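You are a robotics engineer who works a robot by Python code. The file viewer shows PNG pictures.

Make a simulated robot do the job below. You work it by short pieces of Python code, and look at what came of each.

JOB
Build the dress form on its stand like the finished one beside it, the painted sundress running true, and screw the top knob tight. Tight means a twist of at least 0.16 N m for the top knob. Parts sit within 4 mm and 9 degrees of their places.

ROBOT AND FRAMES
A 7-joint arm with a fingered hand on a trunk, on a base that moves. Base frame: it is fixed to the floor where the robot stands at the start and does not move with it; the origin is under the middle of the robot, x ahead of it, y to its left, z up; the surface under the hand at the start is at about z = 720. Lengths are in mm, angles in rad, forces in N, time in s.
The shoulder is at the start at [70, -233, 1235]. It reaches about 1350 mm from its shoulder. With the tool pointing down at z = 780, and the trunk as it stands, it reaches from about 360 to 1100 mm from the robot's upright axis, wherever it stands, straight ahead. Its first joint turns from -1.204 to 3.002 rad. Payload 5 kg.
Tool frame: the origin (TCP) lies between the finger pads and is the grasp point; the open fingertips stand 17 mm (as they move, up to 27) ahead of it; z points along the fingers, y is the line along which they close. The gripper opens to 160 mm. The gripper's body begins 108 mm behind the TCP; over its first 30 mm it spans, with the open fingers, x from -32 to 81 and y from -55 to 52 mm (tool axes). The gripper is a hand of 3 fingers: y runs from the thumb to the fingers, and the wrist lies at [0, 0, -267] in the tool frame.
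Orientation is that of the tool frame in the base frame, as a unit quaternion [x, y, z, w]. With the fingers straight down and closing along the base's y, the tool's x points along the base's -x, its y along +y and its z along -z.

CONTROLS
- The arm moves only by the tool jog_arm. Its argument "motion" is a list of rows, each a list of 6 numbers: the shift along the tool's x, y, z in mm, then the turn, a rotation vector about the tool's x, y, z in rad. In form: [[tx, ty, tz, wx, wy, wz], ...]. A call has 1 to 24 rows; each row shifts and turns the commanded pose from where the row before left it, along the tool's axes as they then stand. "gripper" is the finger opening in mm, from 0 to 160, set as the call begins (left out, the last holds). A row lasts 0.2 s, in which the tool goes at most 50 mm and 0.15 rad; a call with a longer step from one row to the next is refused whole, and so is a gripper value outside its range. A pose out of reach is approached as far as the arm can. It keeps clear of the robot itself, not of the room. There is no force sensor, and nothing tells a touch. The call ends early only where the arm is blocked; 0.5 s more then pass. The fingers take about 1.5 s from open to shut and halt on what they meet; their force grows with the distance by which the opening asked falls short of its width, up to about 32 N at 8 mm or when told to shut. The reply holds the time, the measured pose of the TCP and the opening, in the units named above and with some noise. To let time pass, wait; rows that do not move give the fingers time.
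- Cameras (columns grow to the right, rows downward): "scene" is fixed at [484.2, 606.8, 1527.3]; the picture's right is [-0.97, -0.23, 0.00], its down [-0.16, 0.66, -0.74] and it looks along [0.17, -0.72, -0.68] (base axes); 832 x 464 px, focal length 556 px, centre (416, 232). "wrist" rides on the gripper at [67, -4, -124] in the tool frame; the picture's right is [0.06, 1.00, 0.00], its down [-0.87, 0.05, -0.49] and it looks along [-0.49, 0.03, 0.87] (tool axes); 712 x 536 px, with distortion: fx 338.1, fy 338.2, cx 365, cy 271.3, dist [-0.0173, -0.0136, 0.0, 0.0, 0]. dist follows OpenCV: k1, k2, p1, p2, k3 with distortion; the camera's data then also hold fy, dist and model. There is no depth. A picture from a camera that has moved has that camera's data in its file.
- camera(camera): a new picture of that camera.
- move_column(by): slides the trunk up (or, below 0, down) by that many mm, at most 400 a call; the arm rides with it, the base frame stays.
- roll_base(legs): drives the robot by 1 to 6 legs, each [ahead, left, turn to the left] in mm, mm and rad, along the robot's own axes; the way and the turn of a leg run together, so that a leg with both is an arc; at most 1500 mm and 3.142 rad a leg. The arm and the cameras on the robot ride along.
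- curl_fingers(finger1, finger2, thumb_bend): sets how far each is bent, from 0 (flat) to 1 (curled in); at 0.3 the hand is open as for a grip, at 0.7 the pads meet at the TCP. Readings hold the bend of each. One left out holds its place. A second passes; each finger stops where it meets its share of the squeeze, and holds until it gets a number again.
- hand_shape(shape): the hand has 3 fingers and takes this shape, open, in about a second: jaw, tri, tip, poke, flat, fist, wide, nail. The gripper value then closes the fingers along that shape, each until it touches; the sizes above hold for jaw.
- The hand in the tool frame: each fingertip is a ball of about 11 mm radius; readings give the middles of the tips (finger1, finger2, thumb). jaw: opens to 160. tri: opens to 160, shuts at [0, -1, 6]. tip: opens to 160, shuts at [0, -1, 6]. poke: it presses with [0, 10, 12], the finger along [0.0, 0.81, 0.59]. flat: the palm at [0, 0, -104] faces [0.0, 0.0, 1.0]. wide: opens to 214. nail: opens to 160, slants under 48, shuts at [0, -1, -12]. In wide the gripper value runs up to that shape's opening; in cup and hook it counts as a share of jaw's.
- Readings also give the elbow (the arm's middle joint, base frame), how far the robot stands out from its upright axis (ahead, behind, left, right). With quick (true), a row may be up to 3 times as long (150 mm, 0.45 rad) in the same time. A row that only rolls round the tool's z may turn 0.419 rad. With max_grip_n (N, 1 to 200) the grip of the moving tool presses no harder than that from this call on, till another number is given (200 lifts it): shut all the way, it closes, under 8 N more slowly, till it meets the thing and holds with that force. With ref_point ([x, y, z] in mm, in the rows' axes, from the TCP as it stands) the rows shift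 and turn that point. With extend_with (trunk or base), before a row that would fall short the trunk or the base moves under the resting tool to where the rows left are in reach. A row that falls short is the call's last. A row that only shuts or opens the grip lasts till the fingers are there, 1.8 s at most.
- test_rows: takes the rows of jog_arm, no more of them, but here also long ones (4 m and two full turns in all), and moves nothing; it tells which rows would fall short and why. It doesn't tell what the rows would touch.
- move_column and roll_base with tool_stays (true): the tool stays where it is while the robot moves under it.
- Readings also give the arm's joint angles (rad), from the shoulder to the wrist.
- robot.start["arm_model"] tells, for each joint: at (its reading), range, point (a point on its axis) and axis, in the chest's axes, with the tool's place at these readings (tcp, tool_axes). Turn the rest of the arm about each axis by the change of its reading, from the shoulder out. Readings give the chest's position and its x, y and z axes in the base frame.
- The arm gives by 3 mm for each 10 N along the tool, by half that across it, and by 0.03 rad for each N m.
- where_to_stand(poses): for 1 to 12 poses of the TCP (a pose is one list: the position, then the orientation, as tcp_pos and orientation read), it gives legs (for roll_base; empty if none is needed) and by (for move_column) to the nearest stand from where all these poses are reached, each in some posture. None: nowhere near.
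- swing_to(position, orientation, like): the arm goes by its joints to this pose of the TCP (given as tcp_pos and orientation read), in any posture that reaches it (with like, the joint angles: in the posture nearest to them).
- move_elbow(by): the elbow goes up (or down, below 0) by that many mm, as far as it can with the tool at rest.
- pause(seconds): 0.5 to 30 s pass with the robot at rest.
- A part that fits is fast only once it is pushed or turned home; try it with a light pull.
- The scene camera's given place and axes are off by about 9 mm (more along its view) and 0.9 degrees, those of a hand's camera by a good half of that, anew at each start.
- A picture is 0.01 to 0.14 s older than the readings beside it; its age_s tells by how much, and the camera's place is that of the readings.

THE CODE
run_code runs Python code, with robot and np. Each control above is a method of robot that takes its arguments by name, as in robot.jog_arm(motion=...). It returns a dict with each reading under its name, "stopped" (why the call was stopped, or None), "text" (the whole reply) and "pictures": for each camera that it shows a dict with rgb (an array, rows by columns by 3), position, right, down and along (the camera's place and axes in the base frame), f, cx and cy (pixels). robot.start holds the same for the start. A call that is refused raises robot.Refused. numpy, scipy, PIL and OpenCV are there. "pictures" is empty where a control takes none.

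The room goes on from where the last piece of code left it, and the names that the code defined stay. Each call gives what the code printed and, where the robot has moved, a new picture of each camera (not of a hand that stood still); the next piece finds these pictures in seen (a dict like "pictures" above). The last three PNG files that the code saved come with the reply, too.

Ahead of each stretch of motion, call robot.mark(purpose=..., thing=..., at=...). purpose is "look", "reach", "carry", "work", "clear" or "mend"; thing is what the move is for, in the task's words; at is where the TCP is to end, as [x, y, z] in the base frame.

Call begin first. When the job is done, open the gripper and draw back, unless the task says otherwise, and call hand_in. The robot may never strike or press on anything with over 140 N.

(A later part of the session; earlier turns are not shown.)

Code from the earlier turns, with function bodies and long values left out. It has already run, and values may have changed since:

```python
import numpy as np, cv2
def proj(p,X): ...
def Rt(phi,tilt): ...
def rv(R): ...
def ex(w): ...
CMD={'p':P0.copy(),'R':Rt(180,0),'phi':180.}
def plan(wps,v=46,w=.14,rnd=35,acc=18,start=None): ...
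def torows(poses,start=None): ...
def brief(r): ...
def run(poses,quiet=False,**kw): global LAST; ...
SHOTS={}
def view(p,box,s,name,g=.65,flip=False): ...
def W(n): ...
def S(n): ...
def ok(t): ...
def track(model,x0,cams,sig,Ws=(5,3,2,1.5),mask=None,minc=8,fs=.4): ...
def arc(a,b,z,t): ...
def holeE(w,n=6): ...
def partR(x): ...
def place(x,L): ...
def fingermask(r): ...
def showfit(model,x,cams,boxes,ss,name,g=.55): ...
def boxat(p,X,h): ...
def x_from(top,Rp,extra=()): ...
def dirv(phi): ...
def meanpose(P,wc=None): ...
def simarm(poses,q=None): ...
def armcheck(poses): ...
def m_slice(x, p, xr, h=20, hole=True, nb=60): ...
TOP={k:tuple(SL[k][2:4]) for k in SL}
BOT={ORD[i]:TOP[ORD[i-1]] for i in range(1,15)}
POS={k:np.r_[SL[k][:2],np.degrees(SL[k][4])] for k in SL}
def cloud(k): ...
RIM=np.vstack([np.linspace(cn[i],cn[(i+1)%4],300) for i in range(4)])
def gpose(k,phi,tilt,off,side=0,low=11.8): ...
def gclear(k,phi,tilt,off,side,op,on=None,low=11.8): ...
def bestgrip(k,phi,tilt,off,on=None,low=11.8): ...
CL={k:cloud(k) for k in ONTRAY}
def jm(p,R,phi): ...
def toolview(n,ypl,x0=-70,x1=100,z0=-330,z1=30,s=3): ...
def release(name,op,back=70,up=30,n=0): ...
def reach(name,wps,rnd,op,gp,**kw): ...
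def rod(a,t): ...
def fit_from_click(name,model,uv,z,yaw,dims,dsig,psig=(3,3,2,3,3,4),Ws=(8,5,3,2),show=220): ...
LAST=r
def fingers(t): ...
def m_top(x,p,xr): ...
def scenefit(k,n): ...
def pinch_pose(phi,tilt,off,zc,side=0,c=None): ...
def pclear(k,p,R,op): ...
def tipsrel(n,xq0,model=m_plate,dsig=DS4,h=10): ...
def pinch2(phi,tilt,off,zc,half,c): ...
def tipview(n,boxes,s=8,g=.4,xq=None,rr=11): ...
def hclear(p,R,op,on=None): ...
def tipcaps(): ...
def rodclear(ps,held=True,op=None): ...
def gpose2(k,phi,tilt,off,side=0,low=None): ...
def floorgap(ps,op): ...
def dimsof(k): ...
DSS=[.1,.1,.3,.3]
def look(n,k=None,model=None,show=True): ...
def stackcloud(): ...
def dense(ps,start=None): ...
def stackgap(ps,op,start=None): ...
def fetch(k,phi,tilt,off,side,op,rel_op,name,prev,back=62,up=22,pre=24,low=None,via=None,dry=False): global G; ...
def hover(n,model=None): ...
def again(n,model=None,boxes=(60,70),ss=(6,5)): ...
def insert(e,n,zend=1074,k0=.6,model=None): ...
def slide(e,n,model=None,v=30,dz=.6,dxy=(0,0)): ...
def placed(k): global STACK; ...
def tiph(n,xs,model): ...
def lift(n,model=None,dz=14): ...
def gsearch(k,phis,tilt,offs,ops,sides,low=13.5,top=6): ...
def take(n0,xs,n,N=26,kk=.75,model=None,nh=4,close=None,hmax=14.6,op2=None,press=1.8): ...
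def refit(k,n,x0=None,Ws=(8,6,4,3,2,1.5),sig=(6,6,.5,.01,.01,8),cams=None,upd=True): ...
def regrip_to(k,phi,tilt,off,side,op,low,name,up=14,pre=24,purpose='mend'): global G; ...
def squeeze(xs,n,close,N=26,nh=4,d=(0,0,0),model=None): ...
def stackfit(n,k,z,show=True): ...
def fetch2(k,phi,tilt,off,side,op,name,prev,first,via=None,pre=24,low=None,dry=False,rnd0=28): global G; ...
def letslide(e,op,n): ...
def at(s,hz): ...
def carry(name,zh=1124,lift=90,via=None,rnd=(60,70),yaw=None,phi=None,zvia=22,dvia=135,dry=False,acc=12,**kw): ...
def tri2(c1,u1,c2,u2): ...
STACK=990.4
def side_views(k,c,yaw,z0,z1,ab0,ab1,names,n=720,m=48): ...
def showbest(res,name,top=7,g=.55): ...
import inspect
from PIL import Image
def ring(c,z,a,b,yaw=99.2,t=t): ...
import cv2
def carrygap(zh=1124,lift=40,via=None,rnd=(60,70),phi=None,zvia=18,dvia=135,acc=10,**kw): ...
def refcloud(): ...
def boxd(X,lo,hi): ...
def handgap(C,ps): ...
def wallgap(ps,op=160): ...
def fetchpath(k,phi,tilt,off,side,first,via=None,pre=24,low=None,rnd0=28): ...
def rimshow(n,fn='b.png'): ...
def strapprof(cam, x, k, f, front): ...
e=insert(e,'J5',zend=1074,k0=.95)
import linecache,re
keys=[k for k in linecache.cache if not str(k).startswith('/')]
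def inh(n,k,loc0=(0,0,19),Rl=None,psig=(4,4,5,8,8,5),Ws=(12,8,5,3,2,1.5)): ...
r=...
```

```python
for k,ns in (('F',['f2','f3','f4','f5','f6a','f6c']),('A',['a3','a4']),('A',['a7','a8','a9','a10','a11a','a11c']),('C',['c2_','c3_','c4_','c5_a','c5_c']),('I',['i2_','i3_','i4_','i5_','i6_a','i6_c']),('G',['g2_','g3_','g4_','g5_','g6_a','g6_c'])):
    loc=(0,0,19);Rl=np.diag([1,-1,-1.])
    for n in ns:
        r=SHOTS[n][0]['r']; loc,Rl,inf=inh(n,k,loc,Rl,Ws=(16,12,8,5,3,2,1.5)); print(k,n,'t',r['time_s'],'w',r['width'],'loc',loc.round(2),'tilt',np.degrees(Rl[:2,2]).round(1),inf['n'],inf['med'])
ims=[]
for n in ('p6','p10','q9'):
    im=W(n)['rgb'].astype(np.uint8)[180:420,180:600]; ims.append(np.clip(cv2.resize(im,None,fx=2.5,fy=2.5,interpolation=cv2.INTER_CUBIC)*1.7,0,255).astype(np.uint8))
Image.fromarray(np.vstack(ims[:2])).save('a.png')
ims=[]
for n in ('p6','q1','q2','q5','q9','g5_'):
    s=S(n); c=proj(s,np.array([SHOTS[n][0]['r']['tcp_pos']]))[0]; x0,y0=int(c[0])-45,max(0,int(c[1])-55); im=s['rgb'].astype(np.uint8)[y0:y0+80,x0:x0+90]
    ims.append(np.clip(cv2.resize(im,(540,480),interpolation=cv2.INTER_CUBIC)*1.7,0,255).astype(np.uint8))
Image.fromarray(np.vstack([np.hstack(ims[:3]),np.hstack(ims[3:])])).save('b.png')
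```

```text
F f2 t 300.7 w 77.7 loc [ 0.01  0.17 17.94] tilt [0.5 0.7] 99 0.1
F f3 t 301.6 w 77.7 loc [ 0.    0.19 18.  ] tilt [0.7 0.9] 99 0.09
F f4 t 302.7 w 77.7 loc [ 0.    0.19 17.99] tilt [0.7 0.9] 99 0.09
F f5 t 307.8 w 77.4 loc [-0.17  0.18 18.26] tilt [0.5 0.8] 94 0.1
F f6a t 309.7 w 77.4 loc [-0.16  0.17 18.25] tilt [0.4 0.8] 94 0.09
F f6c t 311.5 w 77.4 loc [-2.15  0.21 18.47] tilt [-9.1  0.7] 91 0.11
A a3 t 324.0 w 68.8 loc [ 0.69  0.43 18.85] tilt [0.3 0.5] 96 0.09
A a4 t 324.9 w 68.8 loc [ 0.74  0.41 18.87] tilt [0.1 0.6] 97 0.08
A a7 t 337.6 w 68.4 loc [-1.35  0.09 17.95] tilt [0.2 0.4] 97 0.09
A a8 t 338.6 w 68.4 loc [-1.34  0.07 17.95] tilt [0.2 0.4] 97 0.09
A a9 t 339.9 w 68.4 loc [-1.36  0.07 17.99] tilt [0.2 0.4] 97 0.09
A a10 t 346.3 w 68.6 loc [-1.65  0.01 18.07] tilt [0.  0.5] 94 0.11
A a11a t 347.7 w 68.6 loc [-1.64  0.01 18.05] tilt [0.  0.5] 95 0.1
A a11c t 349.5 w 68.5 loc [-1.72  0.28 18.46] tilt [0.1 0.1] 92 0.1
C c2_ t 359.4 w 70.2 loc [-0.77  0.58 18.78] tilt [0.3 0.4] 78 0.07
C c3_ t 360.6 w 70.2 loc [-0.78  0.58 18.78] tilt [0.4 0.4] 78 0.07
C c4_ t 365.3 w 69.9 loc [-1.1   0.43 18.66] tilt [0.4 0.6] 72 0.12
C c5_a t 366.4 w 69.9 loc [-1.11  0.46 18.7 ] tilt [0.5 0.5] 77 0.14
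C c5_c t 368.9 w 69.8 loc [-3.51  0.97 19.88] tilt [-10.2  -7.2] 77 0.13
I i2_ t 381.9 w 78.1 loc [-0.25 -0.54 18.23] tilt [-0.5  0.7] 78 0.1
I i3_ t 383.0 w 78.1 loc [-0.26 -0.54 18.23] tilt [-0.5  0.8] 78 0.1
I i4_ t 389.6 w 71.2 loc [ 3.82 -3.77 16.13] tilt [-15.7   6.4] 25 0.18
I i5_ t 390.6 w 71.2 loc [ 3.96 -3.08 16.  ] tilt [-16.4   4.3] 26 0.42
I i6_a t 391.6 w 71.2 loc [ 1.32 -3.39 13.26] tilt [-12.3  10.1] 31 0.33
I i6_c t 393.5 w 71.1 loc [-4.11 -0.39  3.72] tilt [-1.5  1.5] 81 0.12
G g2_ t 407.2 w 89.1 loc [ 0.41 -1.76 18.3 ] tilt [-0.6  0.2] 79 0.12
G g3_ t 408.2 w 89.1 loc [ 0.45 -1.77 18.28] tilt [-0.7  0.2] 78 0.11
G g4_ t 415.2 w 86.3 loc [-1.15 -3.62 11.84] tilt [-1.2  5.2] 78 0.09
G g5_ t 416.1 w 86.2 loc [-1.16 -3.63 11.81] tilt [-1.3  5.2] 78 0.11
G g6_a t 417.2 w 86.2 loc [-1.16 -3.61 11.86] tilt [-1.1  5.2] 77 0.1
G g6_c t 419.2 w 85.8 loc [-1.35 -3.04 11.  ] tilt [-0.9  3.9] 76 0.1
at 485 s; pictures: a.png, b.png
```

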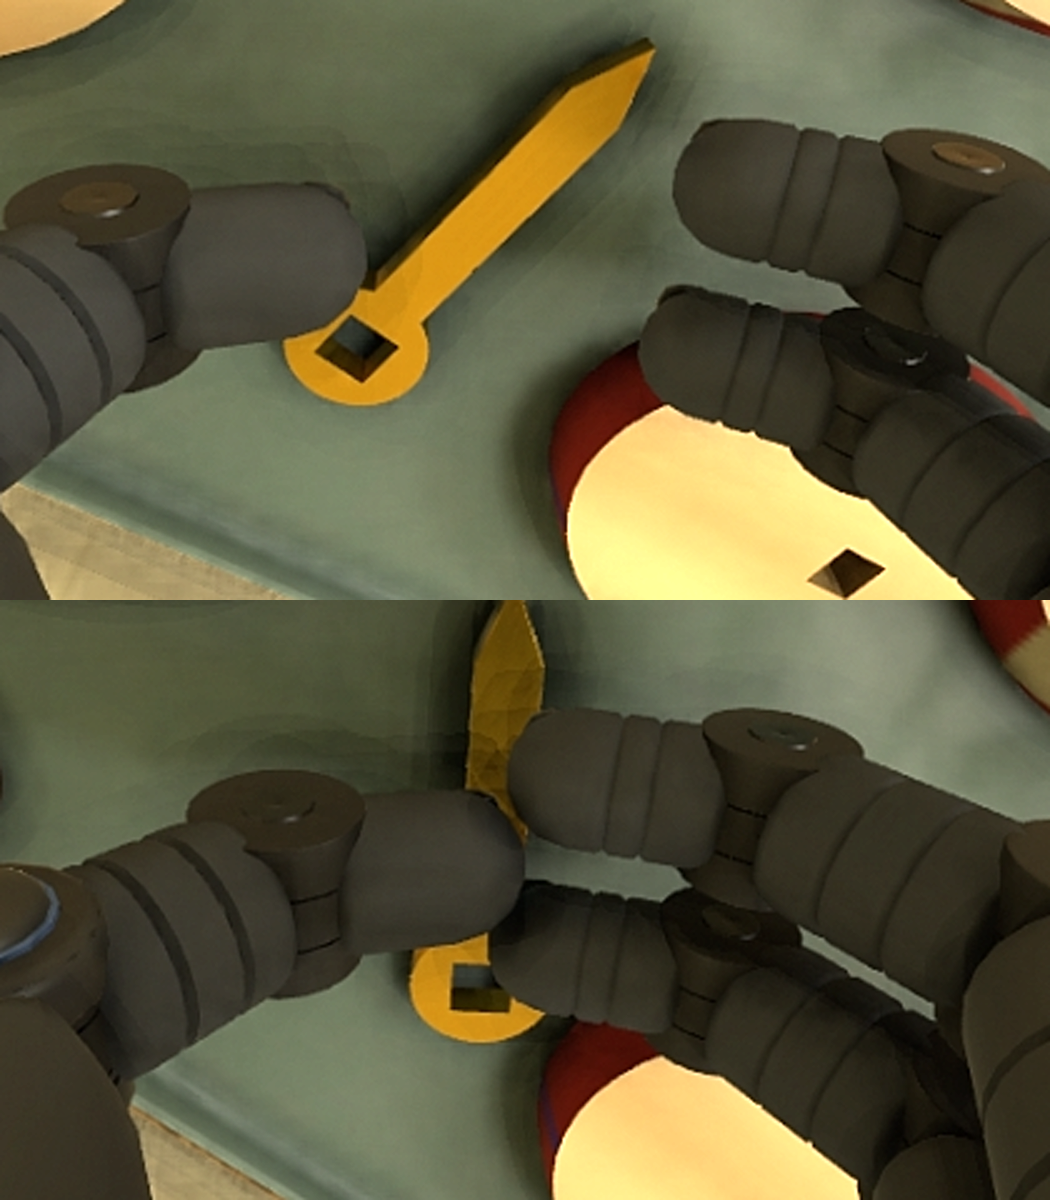

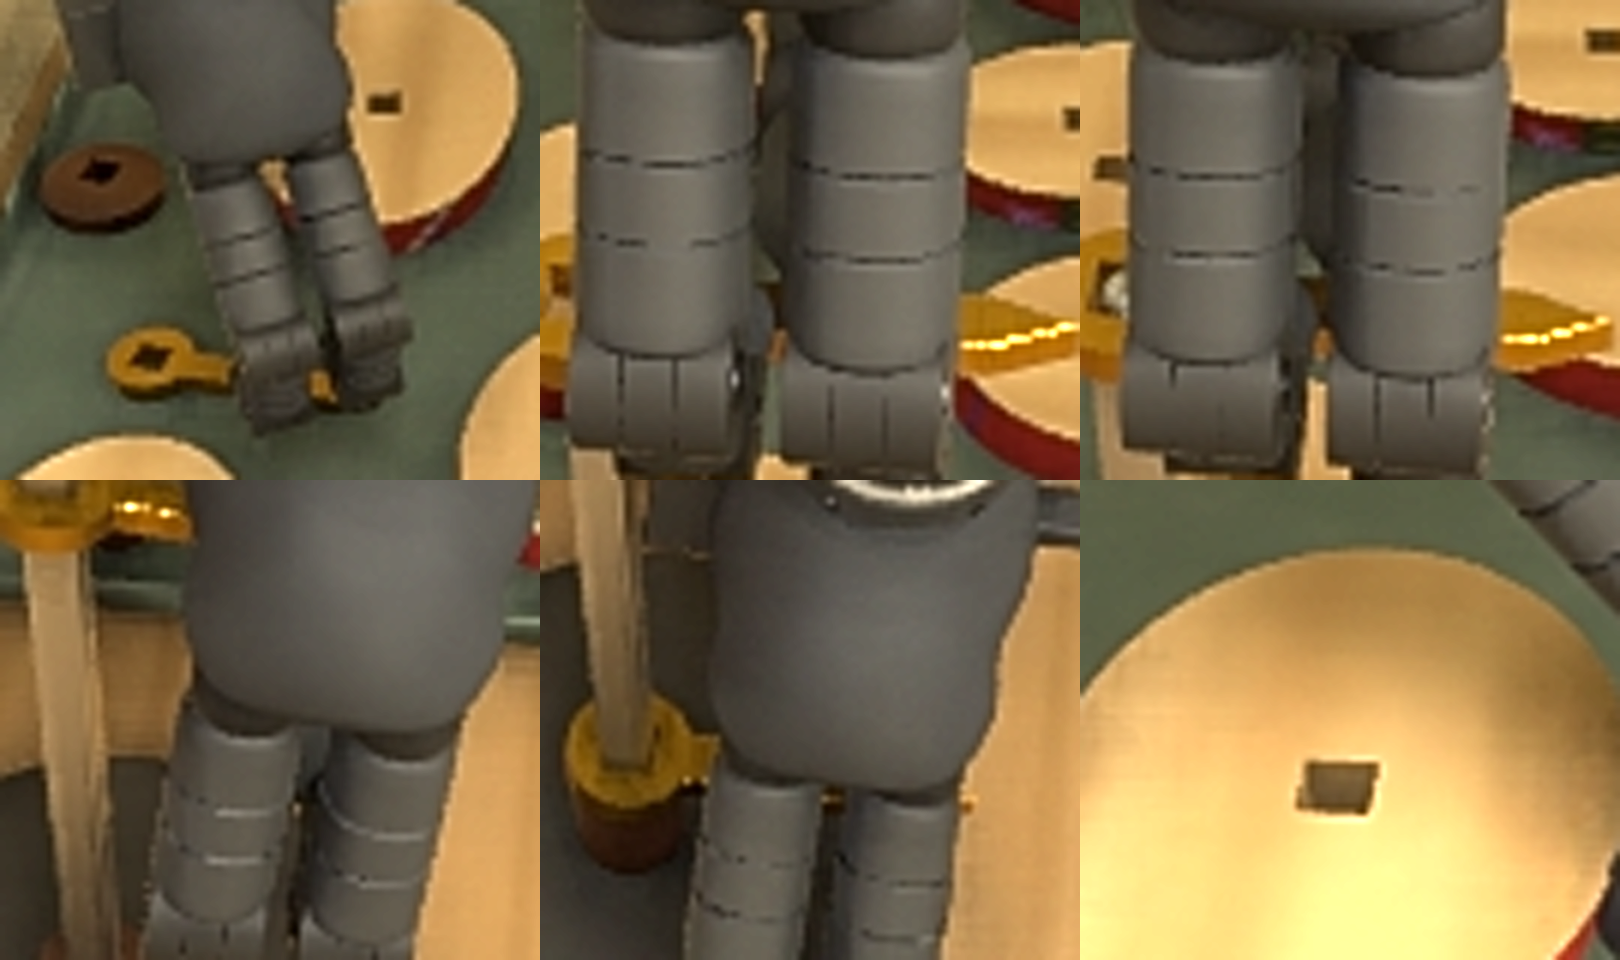

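```python
gsearch('M',(191.3,),0,(0,),(66,70,74,78),(-4,-2,0,2),top=8)
m=(abs(RIM[:,0]-920)<3)&(RIM[:,1]>0); print(RIM[m])
cams=[W('E0'),W('E1'),W('E3'),S('J3')]
xn,inf=track(m_slice,np.r_[559.3,-65,744.4,0,0,19,21,22,30.4,25],cams,np.r_[3,3,.3,.01,.01,5,3,3,1,1],Ws=(8,6,4,3,2,1.5)); print(xn.round(2),inf['n'],inf['med'])
showfit(m_slice,xn,[cams[0],cams[2],cams[3]],[(340,0,530,130),(410,0,600,130),boxat(cams[3],xn[:3],24)],[3,3,8],'a.png')
s=S('J3'); view(s,(215,295,305,360),12,'b.png');
```

```text
(4.5, 191.3, 0, 66, 0, 5.5, {'rim': 13.2})
(4.5, 191.3, 0, 70, 0, 7.3, {'rim': 11.9})
(4.5, 191.3, 0, 74, 0, 9.2, {'rim': 10.5})
(4.5, 191.3, 0, 78, 0, 11.1, {'rim': 9.1})
(4.46, 191.3, 0, 66, -2, 4.6, {'rim': 14.7})
(4.46, 191.3, 0, 70, -2, 6.4, {'rim': 13.5})
(4.46, 191.3, 0, 70, 2, 5.5, {'rim': 10.3})
(4.46, 191.3, 0, 74, -2, 8.3, {'rim': 12.1})
[[917.575 143.505 732.   ]
 [919.27  143.75  732.   ]
 [920.964 143.994 732.   ]
 [922.658 144.239 732.   ]]
[559.44 -64.82 745.87  -0.     0.    15.69  20.64  20.71  29.51  24.62] 341 0.25
at 485 s; pictures: a.png, b.png
```

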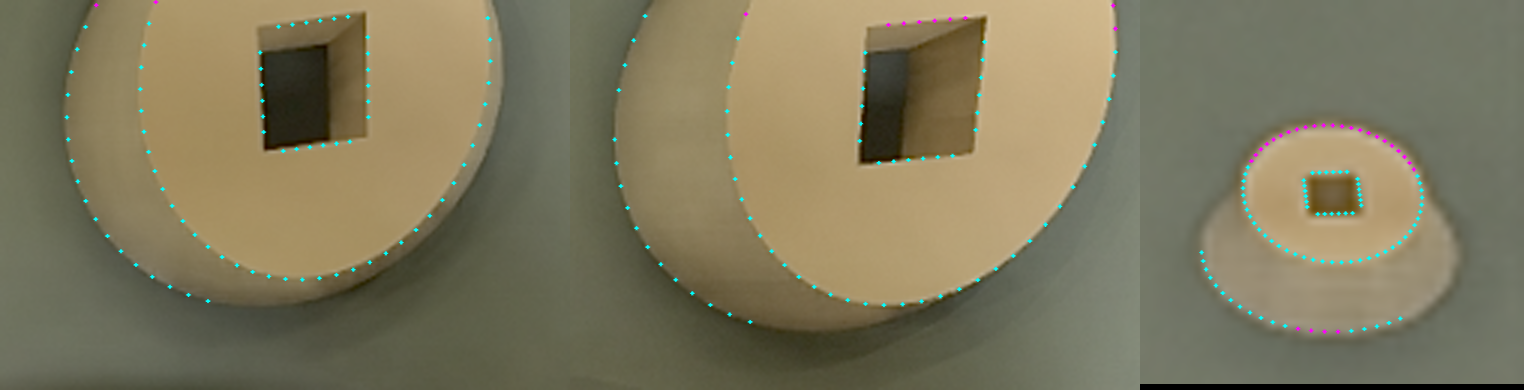

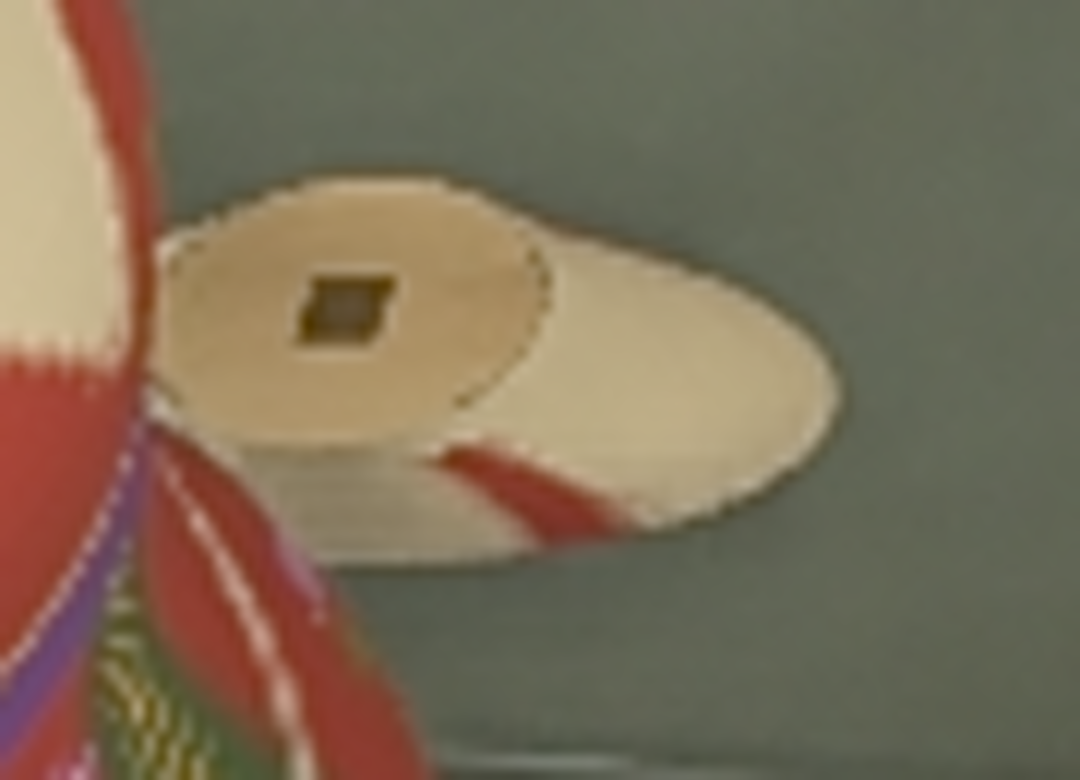

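```python
TOP['N']=(20.9,20.9); POS['N']=np.array([559.44,-64.82,15.7]); CL['N']=cloud('N')
def handgap2(C,ps,op,start=None):
    y=op/2+26
    return round(min(min(boxd((C-p_)@R_,[-35,-max(y,70),-167],[35,max(y,70),17]),boxd((C-p_)@R_,[-35,-30,-170],[90,30,-104]),boxd((C-p_)@R_,[-65,-65,-330],[65,65,-167])) for p_,R_ in dense(ps,start)))
G=dict(k='M',phi=191.3,tilt=0,off=0,side=0,op=70,low=12.3,name='shoulder slice M of the dress form')
gp,gR=gpose2('M',191.3,0,0,0,12.3)
wps=[(CMD['p']+dirv(9)*60+[0,0,32],Rt(190,0),190),(np.array([738,50,1010.]),Rt(190.5,0),190.5),(gp+[-40,-8,70],gR,191.3),(gp+[0,0,24],gR,191.3)]
ps=plan(wps,rnd=[28,90,35],acc=14); armcheck(ps); print(len(ps),[np.round(p[0]).tolist() for p in ps])
n1=7
st=dict(p=ps[n1-1][0],R=ps[n1-1][1],phi=ps[n1-1][2]); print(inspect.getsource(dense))
print('ref',handgap2(refcloud(),ps[:n1+3],152),[handgap2(refcloud(),[ps[i]],70,dict(p=ps[i-1][0],R=ps[i-1][1])) for i in range(n1,len(ps))],'wall',wallgap(ps,70))
print(rodclear(ps,held=False,op=152),min(stackgap(ps,152)),floorgap(ps,70)); print(robot.test_rows(motion=torows(ps))['text'])
```

```text
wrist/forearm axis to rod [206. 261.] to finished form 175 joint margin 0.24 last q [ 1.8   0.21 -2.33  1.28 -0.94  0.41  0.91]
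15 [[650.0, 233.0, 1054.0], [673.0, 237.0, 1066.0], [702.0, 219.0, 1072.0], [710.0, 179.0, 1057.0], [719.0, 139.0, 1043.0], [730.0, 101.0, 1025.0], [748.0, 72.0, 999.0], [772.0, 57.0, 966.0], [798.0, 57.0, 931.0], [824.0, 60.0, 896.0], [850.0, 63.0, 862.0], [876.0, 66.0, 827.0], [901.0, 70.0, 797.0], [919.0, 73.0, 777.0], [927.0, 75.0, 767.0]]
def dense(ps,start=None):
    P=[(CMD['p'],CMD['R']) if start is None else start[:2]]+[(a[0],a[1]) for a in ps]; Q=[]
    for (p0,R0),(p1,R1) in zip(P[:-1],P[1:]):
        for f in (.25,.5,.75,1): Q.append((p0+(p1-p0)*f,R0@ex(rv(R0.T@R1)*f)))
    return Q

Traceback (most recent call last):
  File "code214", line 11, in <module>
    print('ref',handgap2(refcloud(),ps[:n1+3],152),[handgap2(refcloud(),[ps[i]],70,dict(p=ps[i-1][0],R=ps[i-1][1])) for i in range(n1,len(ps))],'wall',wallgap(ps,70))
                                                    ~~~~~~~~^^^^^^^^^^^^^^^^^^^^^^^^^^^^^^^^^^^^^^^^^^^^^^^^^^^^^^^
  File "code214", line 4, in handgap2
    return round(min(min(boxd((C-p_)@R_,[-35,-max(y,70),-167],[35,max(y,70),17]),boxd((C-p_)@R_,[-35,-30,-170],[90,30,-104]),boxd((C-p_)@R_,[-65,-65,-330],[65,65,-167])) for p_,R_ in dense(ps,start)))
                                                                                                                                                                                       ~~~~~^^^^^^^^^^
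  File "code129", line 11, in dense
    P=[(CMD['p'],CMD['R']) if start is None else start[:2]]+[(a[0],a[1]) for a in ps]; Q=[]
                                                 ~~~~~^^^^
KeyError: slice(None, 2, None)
at 485 s; pictures: none, as the robot has not moved
```

```python
n1=5
print('ref',handgap2(refcloud(),ps[:n1+3],152),[handgap2(refcloud(),[ps[i]],70,ps[i-1]) for i in range(n1,len(ps))],'wall',wallgap(ps,70))
print(rodclear(ps,held=False,op=152),min(stackgap(ps,152)),floorgap(ps,70),rodclear(ps,held=False,op=70),stackgap(ps[n1:],70,ps[n1-1])); print(robot.test_rows(motion=torows(ps))['text'])
o=simarm(ps); q,P=o[-1]; print(np.round(P))
```

```text
ref 65 [78, 84, 86, 74, 60, 53, 53, 55, 56, 56] wall 33
[(22.4, 4.2), (22.6, 3.2), (999, 0)] 0 (15.9, 'M', 14) [(21.6, 3.5), (22.6, 3.2), (999, 0)] [11, 16, 21, 28, 35, 43, 52, 60]
every row is in reach
fingertips at the last pose, as now bent (base frame): [[897.0, 154.0, 762.0], [926.0, 159.0, 762.0], [944.0, -16.0, 764.0]]
[[  74.   24. 1231.]
 [  74.  -64. 1232.]
 [ 235. -100. 1270.]
 [ 620. -155. 1335.]
 [ 893.   92. 1120.]
 [ 927.   75. 1034.]
 [ 927.   75.  979.]]
at 485 s; pictures: scene, wrist
```

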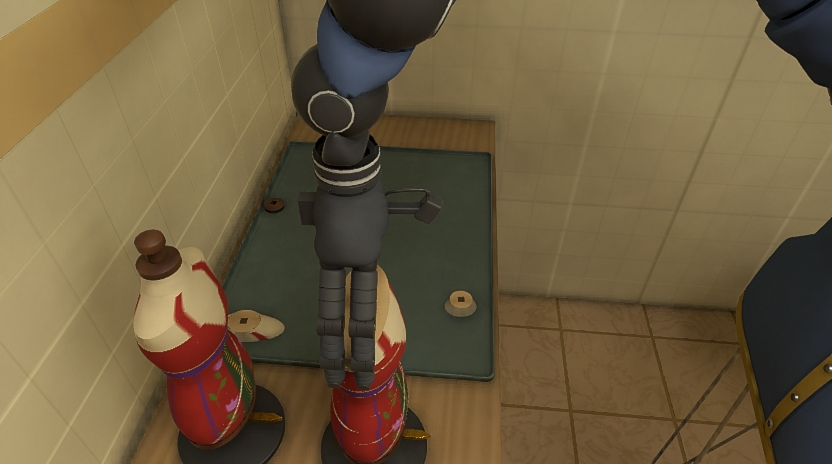

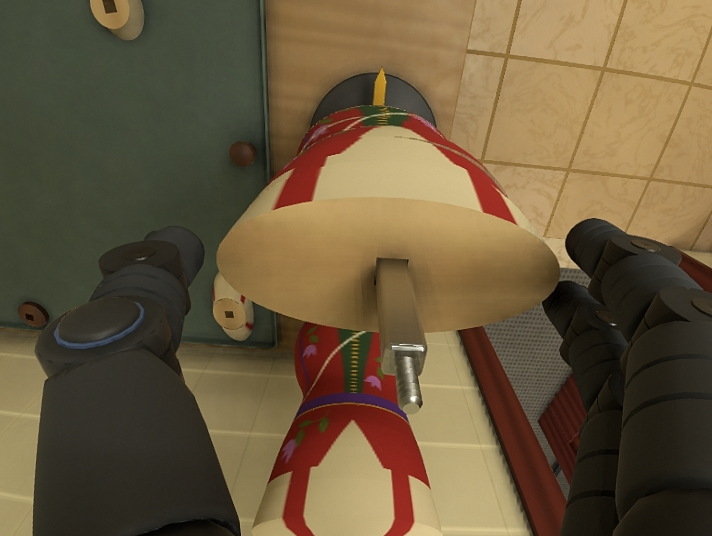

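```python
wps=[(CMD['p']+dirv(9)*72+[0,0,42],Rt(190,0),190),(np.array([746,50,1040.]),Rt(190.5,0),190.5),(gp+[-40,-8,70],gR,191.3),(gp+[0,0,24],gR,191.3)]
ps=plan(wps,rnd=[28,90,35],acc=14); armcheck(ps); n1=6
g1=handgap2(refcloud(),ps[:n1+3],152); g2=handgap2(refcloud(),ps[n1:],70,ps[n1-1]); sg=stackgap(ps,152); rc=rodclear(ps,held=False,op=152); t=robot.test_rows(motion=torows(ps))
print(len(ps),g1,g2,sg,rc,stackgap(ps[n1:],70,ps[n1-1]),t['text'].split('\n')[0])
if min(g1,g2)>30 and min(sg[8:])>14 and min(sg)>3 and rc[0][0]>18 and ok(t):
    robot.mark(purpose='reach',thing=G['name'],at=gp.tolist())
    run(ps[:n1],quiet=True); run(ps[n1:],gripper=70); xs=look('M0')
```

```text
wrist/forearm axis to rod [207. 264.] to finished form 175 joint margin 0.24 last q [ 1.81  0.21 -2.33  1.28 -0.94  0.41  0.91]
15 46 53 [6, 5, 4, 3, 3, 5, 8, 12, 17, 22, 29, 36, 31, 27, 25, 22, 20, 18, 18, 17, 18, 20, 22, 26, 31, 36, 42] [(32.7, 4.2), (29.9, 2.0), (999, 0)] [44, 51, 59] every row is in reach
at 485 s; pictures: scene, wrist
```

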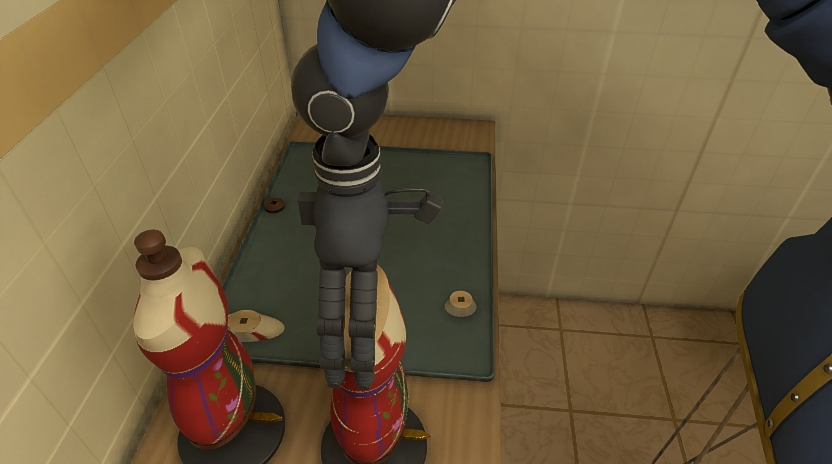

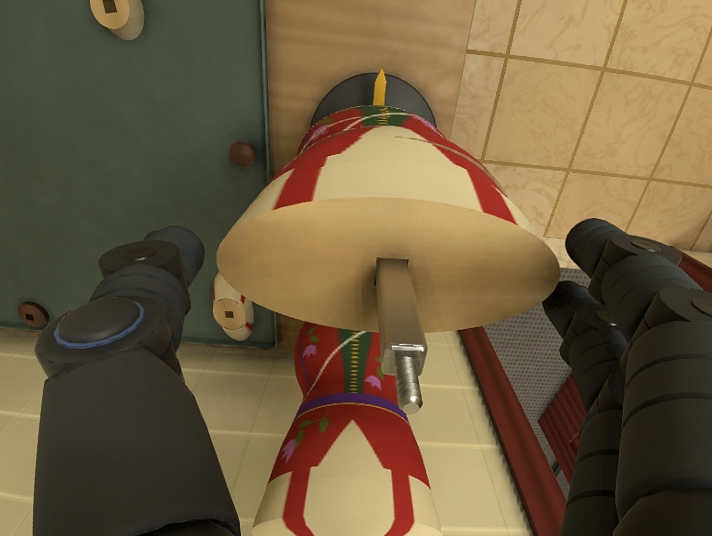

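```python
robot.mark(purpose='reach',thing=G['name'],at=gp.tolist())
run(ps[:n1],quiet=True); run(ps[n1:],gripper=70); xs=look('M0')
```

```text
t 488.8 tcp [927.   71.2 767.4] ang [190.91  -0.02  -0.23] | err [-0.2 -3.6  0.5] [-0.23 -0.02 -0.39] w 69.9 stop None
   tips [[15.0, 45.3, 6.2], [-14.7, 45.3, 6.2], [-0.4, -47.7, 4.6]] q [1.745, 0.262, -2.176, 1.26, -1.08, 0.318, 0.838] elbow [615.5, -179.0, 1308.2] out [986.0, 280.0, 280.0, 453.0]
   seen [926.5   76.72 744.92  -0.     0.01  11.44  29.94  24.96  70.07  30.96] shift [-0.68  1.89  0.45] 62 0.09 pose-cmd [-0.2  -2.12  0.45]
at 489 s; pictures: scene, wrist, a.png
```

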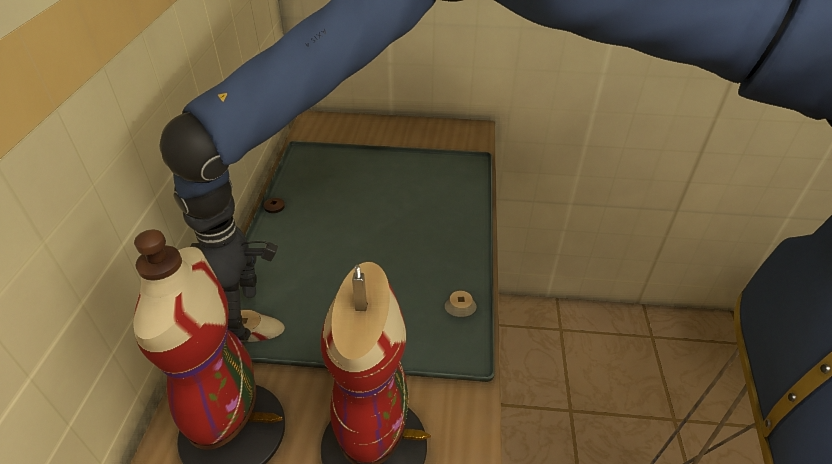

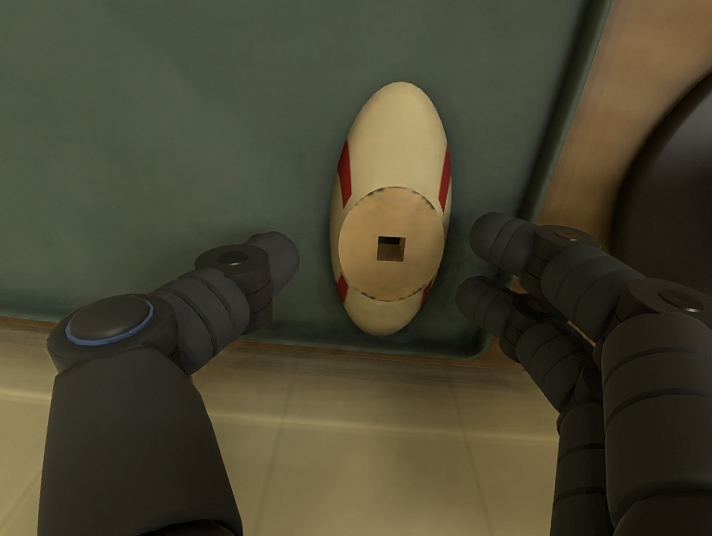

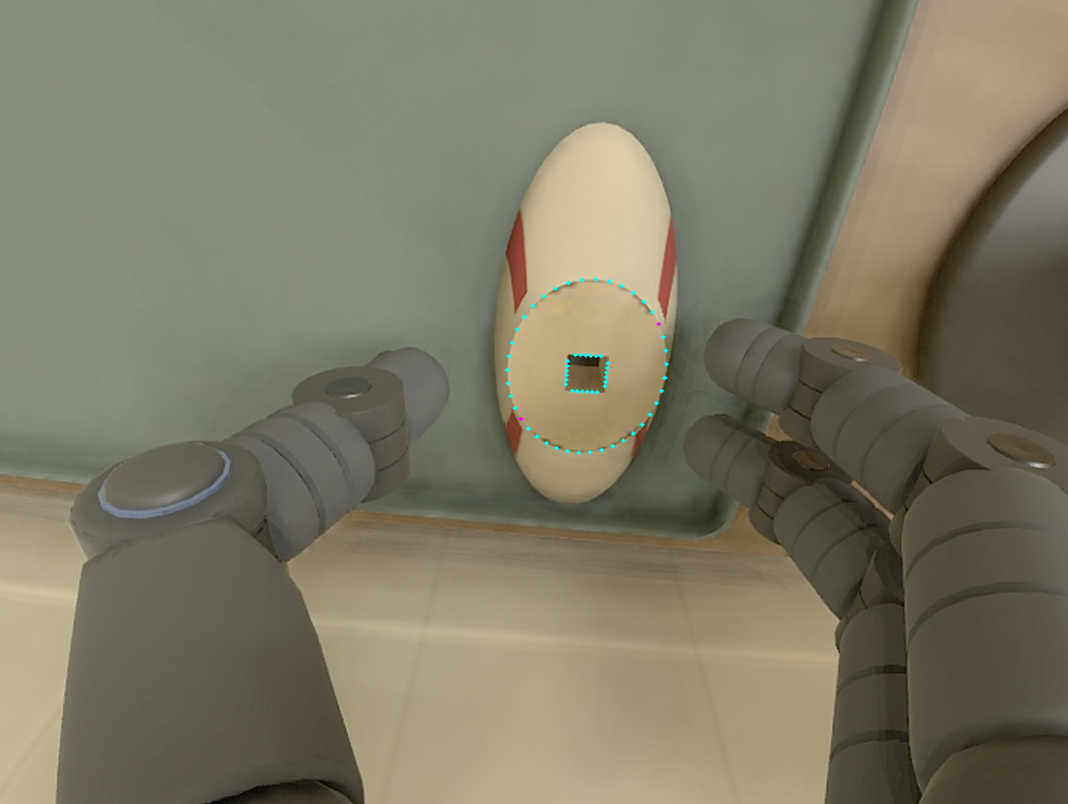

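```python
TOP['M']=(29.95,24.96); BOT['N']=(29.95,24.96)
def m_M2(x,p,xr):
    a,b,a0,b0=x[6:10]; c=partR(xr).T@(p['position']-xr[:3]); t=np.linspace(0,2*np.pi,40,endpoint=False)
    L=[arc(a,b,0,t)]+holeE(12.54); t=np.linspace(0,2*np.pi,70,endpoint=False)
    Xb,Tb=arc(xr[8],xr[9],-20,t); Xt,_=arc(xr[6],xr[7],0,t); n=np.cross(Tb,Xt-Xb); n/=np.linalg.norm(n,axis=1)[:,None]; v=c-Xb; v/=np.linalg.norm(v,axis=1)[:,None]
    vis=((n*v).sum(1)>.25)&(abs(np.cos(t))>.55)
    if vis.any(): L.append(arc(a0,b0,-20,t[vis]))
    return place(x,L)
w=W('M0'); x2,inf=track(m_M2,np.r_[xs[:6],dimsof('M')],[w],np.r_[2,2,2,.05,.05,2,.2,.2,2,2],Ws=(5,3,2,1.5),mask=fingermask(LAST)); print(x2.round(2),inf['n'],inf['med'])
showfit(m_M2,x2,[w],[(290,60,500,350)],[3.5],'a.png')
```

```text
[926.15  76.56 745.69  -0.01   0.05  11.31  29.79  24.81  69.31  30.69] 101 0.09
at 489 s; pictures: a.png
```

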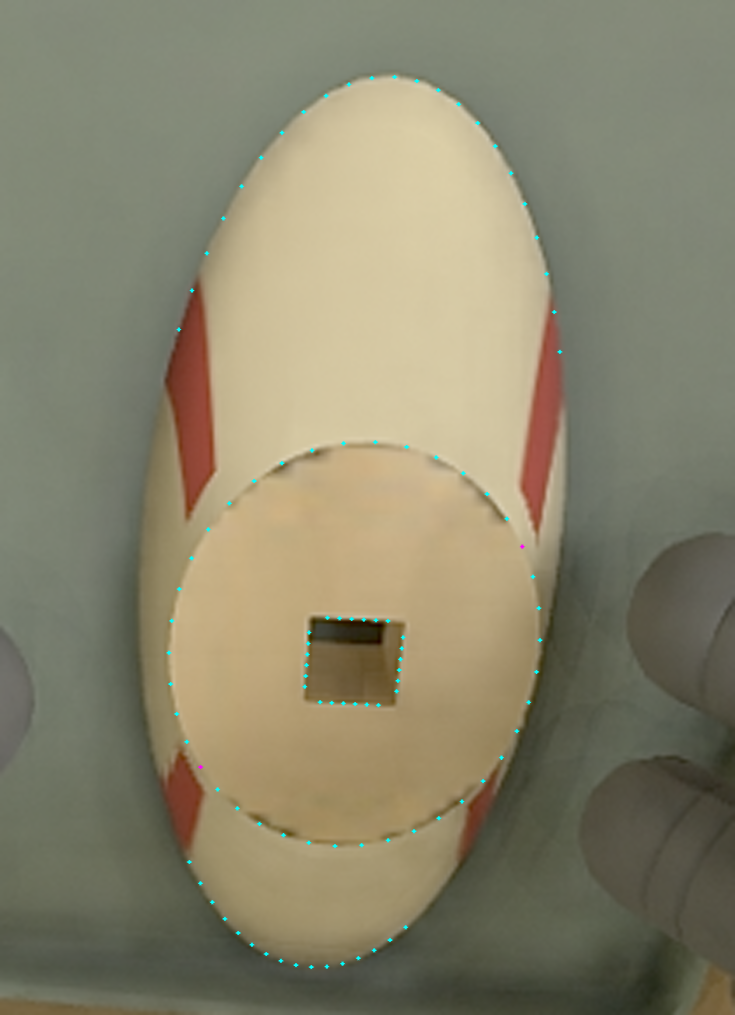

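```python
TOP['M']=(30.05,25.04); BOT['M']=(70.0,31.0); BOT['N']=TOP['M']; m_M=m_M2
xs,inf=track(m_M,np.r_[x2[:6],dimsof('M')],[w],np.r_[2,2,3,.3,.3,2,.05,.05,.1,.1],Ws=(3,2,1.5),mask=fingermask(LAST)); print(xs.round(2),inf['med'])
pm,Rm=meanpose(SHOTS['M0'][0]); ep=pm-CMD['p']; eR=rv(Rm@CMD['R'].T)
gR=ex(-eR*.7)@Rt(xs[5]+180,0)@ex([-np.radians(1.5),0,0])
gp=np.r_[xs[:2],xs[2]-20+19.2]+dirv(xs[5]+90)*.6-ep*np.array([.95,.95,.9]); ph=xs[5]+180
h=CMD['p'][2]-gp[2]; lat=gp-CMD['p']; lat[2]=0; print(lat,h)
run([(CMD['p']+lat*a-[0,0,h*b],gR,ph) for a,b in ((.6,.1),(1,.34),(1,.68),(1,.92),(1,1))]); xs1,rel=tiph('M1',xs,m_M)
showfit(m_M,xs1,[W('M1')],[(150,40,620,420)],[2.5],'a.png')
```

```text
[926.72  76.81 744.44  -0.09   0.21  11.34  30.06  25.04  69.89  30.95] 0.1
[-0.388  4.579  0.   ] 23.661343723999266
t 490.6 tcp [927.9  75.5 745. ] ang [190.91  -0.11   1.28] | err [ 1.1 -3.9  1.8] [-0.3   0.08 -0.62] w 70.1 stop None
   tips [[15.0, 45.3, 6.2], [-14.7, 45.3, 6.2], [-0.7, -47.1, 4.7]] q [1.712, 0.262, -2.169, 1.237, -1.058, 0.314, 0.826] elbow [617.5, -176.7, 1290.5] out [989.0, 280.0, 280.0, 454.0]
   tips before closing [[-13.9, 45.2, 15.2], [16.1, 45.1, 15.2], [0.6, -47.3, 14.2]] 98 0.09
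at 491 s; pictures: scene, wrist, a.png
```

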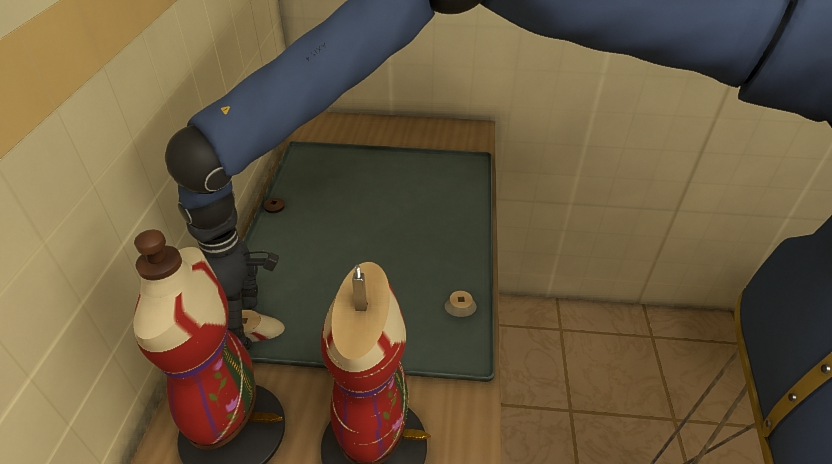

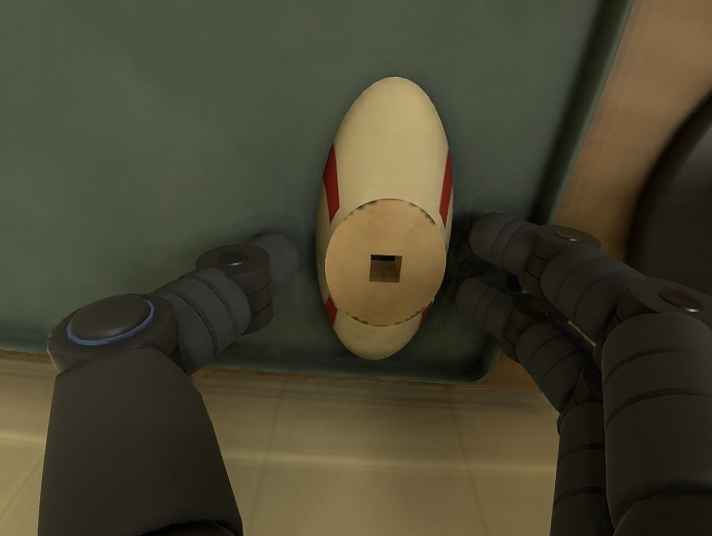

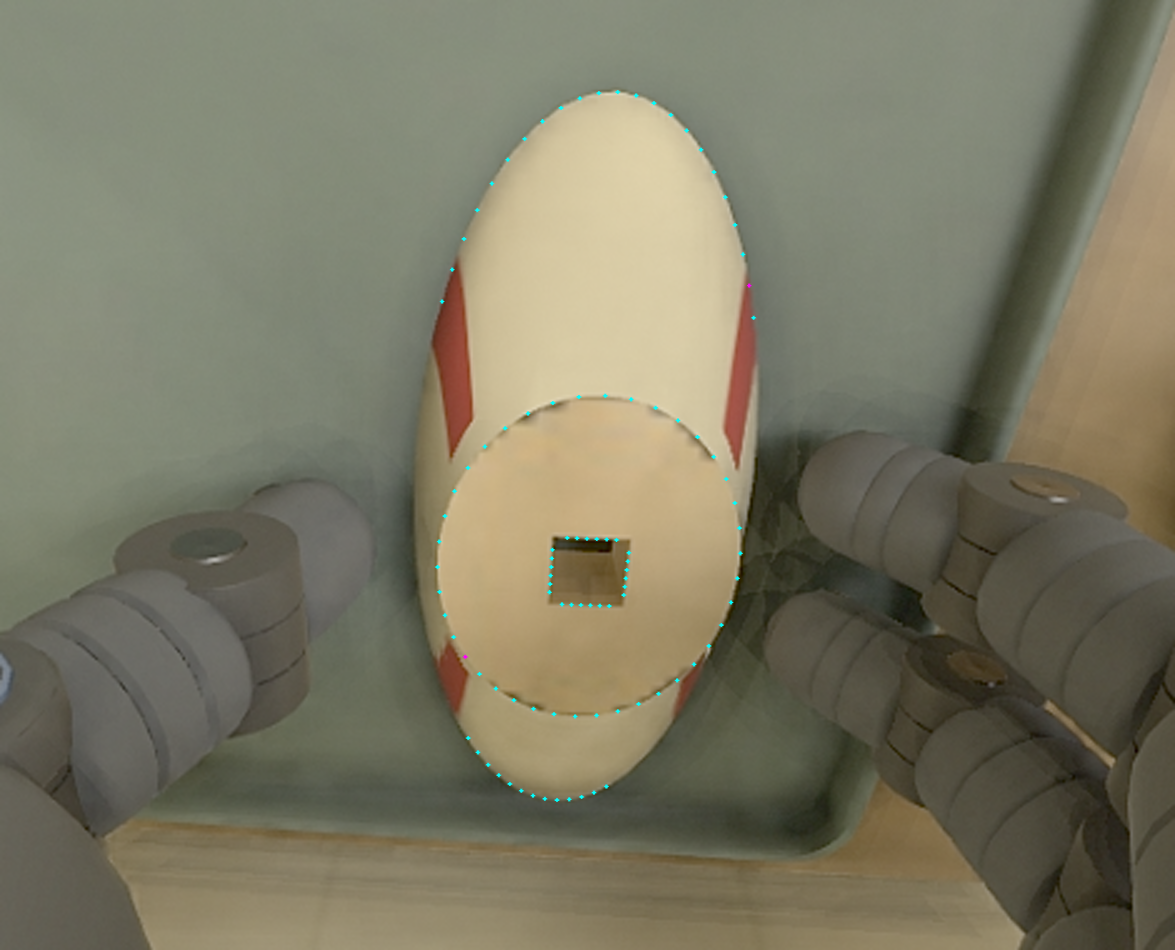

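```python
d=-dirv(11.3)*.9+dirv(101.3)*.8+[0,0,-3.2]
run([(CMD['p']+d,CMD['R'],CMD['phi'])],quiet=True)
xh=squeeze(xs1,'M2',34,N=30,nh=5)
held=lift('M3',dz=7); _=tipsrel('M3',xh,m_M,DSS,20); brief(LAST)
```

```text
t 493.6 tcp [927.5  76.2 743.5] ang [190.91  -0.01   1.15] | err [ 1.7 -3.8  3.5] [-0.4  -0.05 -0.62] w 48.5 stop None
   tips [[14.4, 32.1, 6.1], [-14.5, 31.8, 6.2], [-0.2, -37.5, 3.1]] q [1.709, 0.26, -2.171, 1.236, -1.056, 0.312, 0.826] elbow [618.8, -178.4, 1286.6] out [988.0, 280.0, 280.0, 453.0]
   in hand [ 0.99 -1.83 17.69] world tilt/yaw [-0.1  0.  11.3]  n 96 med 0.12
M2 [925.74  75.91 744.24  -0.13   0.03  11.3 ] 95 0.11 tcp rel [ 1.08  1.41 17.55] ang [179.69   0.05   1.41] tips [[-13.1, 33.7, 12.2], [15.8, 33.3, 12.1], [1.1, -36.0, 13.5]]
   wanted yaw 99.2 99.5
   in hand [-0.28 -2.52 16.87] world tilt/yaw [ 0.5  2.  10.4] moved [-1.27 -0.68 -0.82] [-0.9  1.9  1. ] n 50 med 0.16
   held: False w 40.7 top z 755.4
M3 [925.29  77.52 744.15  -1.57   2.64  10.93] 60 0.18 tcp rel [ 0.12  1.2  28.26] ang [180.27   2.96   2.4 ] tips [[-15.0, 27.7, 24.3], [14.8, 27.1, 25.4], [0.3, -22.6, 26.7]]
t 494.7 tcp [925.8  77.5 755.6] ang [191.02   0.01   1.27] | err [ 0.  -2.5  8.6] [-0.29 -0.04 -0.51] w 40.7 stop None
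   tips [[15.2, 26.4, 4.3], [-14.6, 25.7, 4.7], [0.0, -23.9, 0.6]] q [1.721, 0.264, -2.164, 1.243, -1.066, 0.318, 0.827] elbow [617.4, -179.5, 1295.8] out [987.0, 280.0, 280.0, 454.0]
at 495 s; pictures: scene, wrist, a.png
```

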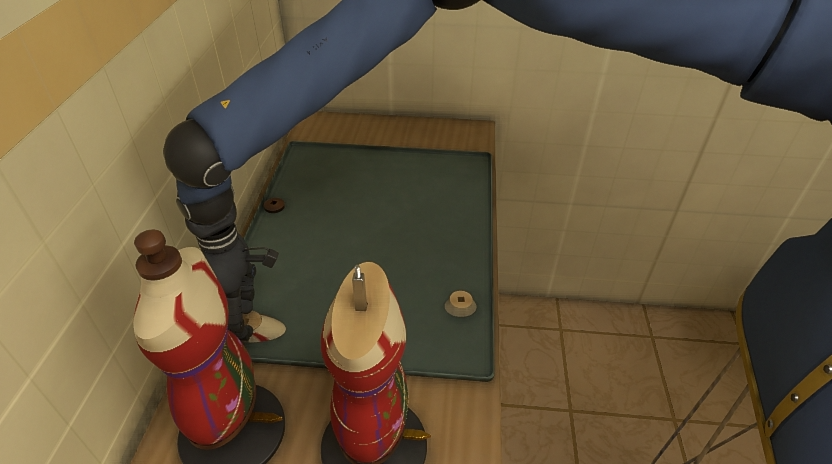

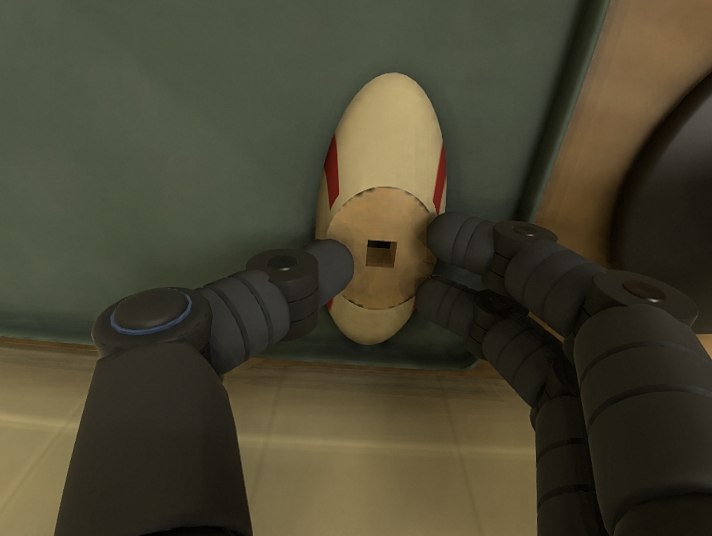

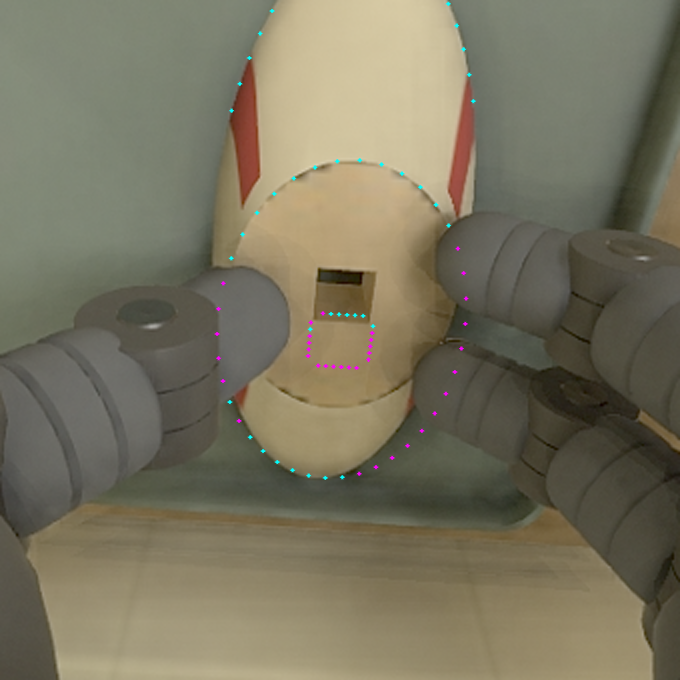

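```python
robot.mark(purpose='mend',thing=G['name'],at=(CMD['p']-[0,0,6]).tolist())
p0=CMD['p'].copy()
run([(p0+[0,0,z],CMD['R'],CMD['phi']) for z in (2,2,0,-4,-6)],gripper=66); xs1,rel=tiph('M4',np.r_[925.5,77,744.3,0,0,11.2,dimsof('M')],m_M); print(xs1.round(2))
showfit(m_M,xs1,[W('M4')],[(150,40,620,420)],[2.5],'a.png')
```

```text
t 496.0 tcp [927.1  76.9 743.2] ang [190.91  -0.11   1.28] | err [ 1.3 -3.1  2.2] [-0.3   0.08 -0.62] w 66.8 stop None
   tips [[15.0, 43.5, 6.0], [-14.8, 43.9, 6.0], [-0.2, -45.6, 4.2]] q [1.707, 0.262, -2.166, 1.236, -1.059, 0.311, 0.826] elbow [620.0, -177.3, 1289.0] out [988.0, 280.0, 280.0, 453.0]
   tips before closing [[-13.6, 46.3, 13.1], [16.4, 47.4, 13.1], [3.5, -42.5, 12.2]] 97 0.12
[924.69  74.84 744.02   0.     0.09   9.67  30.    24.98  69.78  30.85]
at 496 s; pictures: scene, wrist, a.png
```

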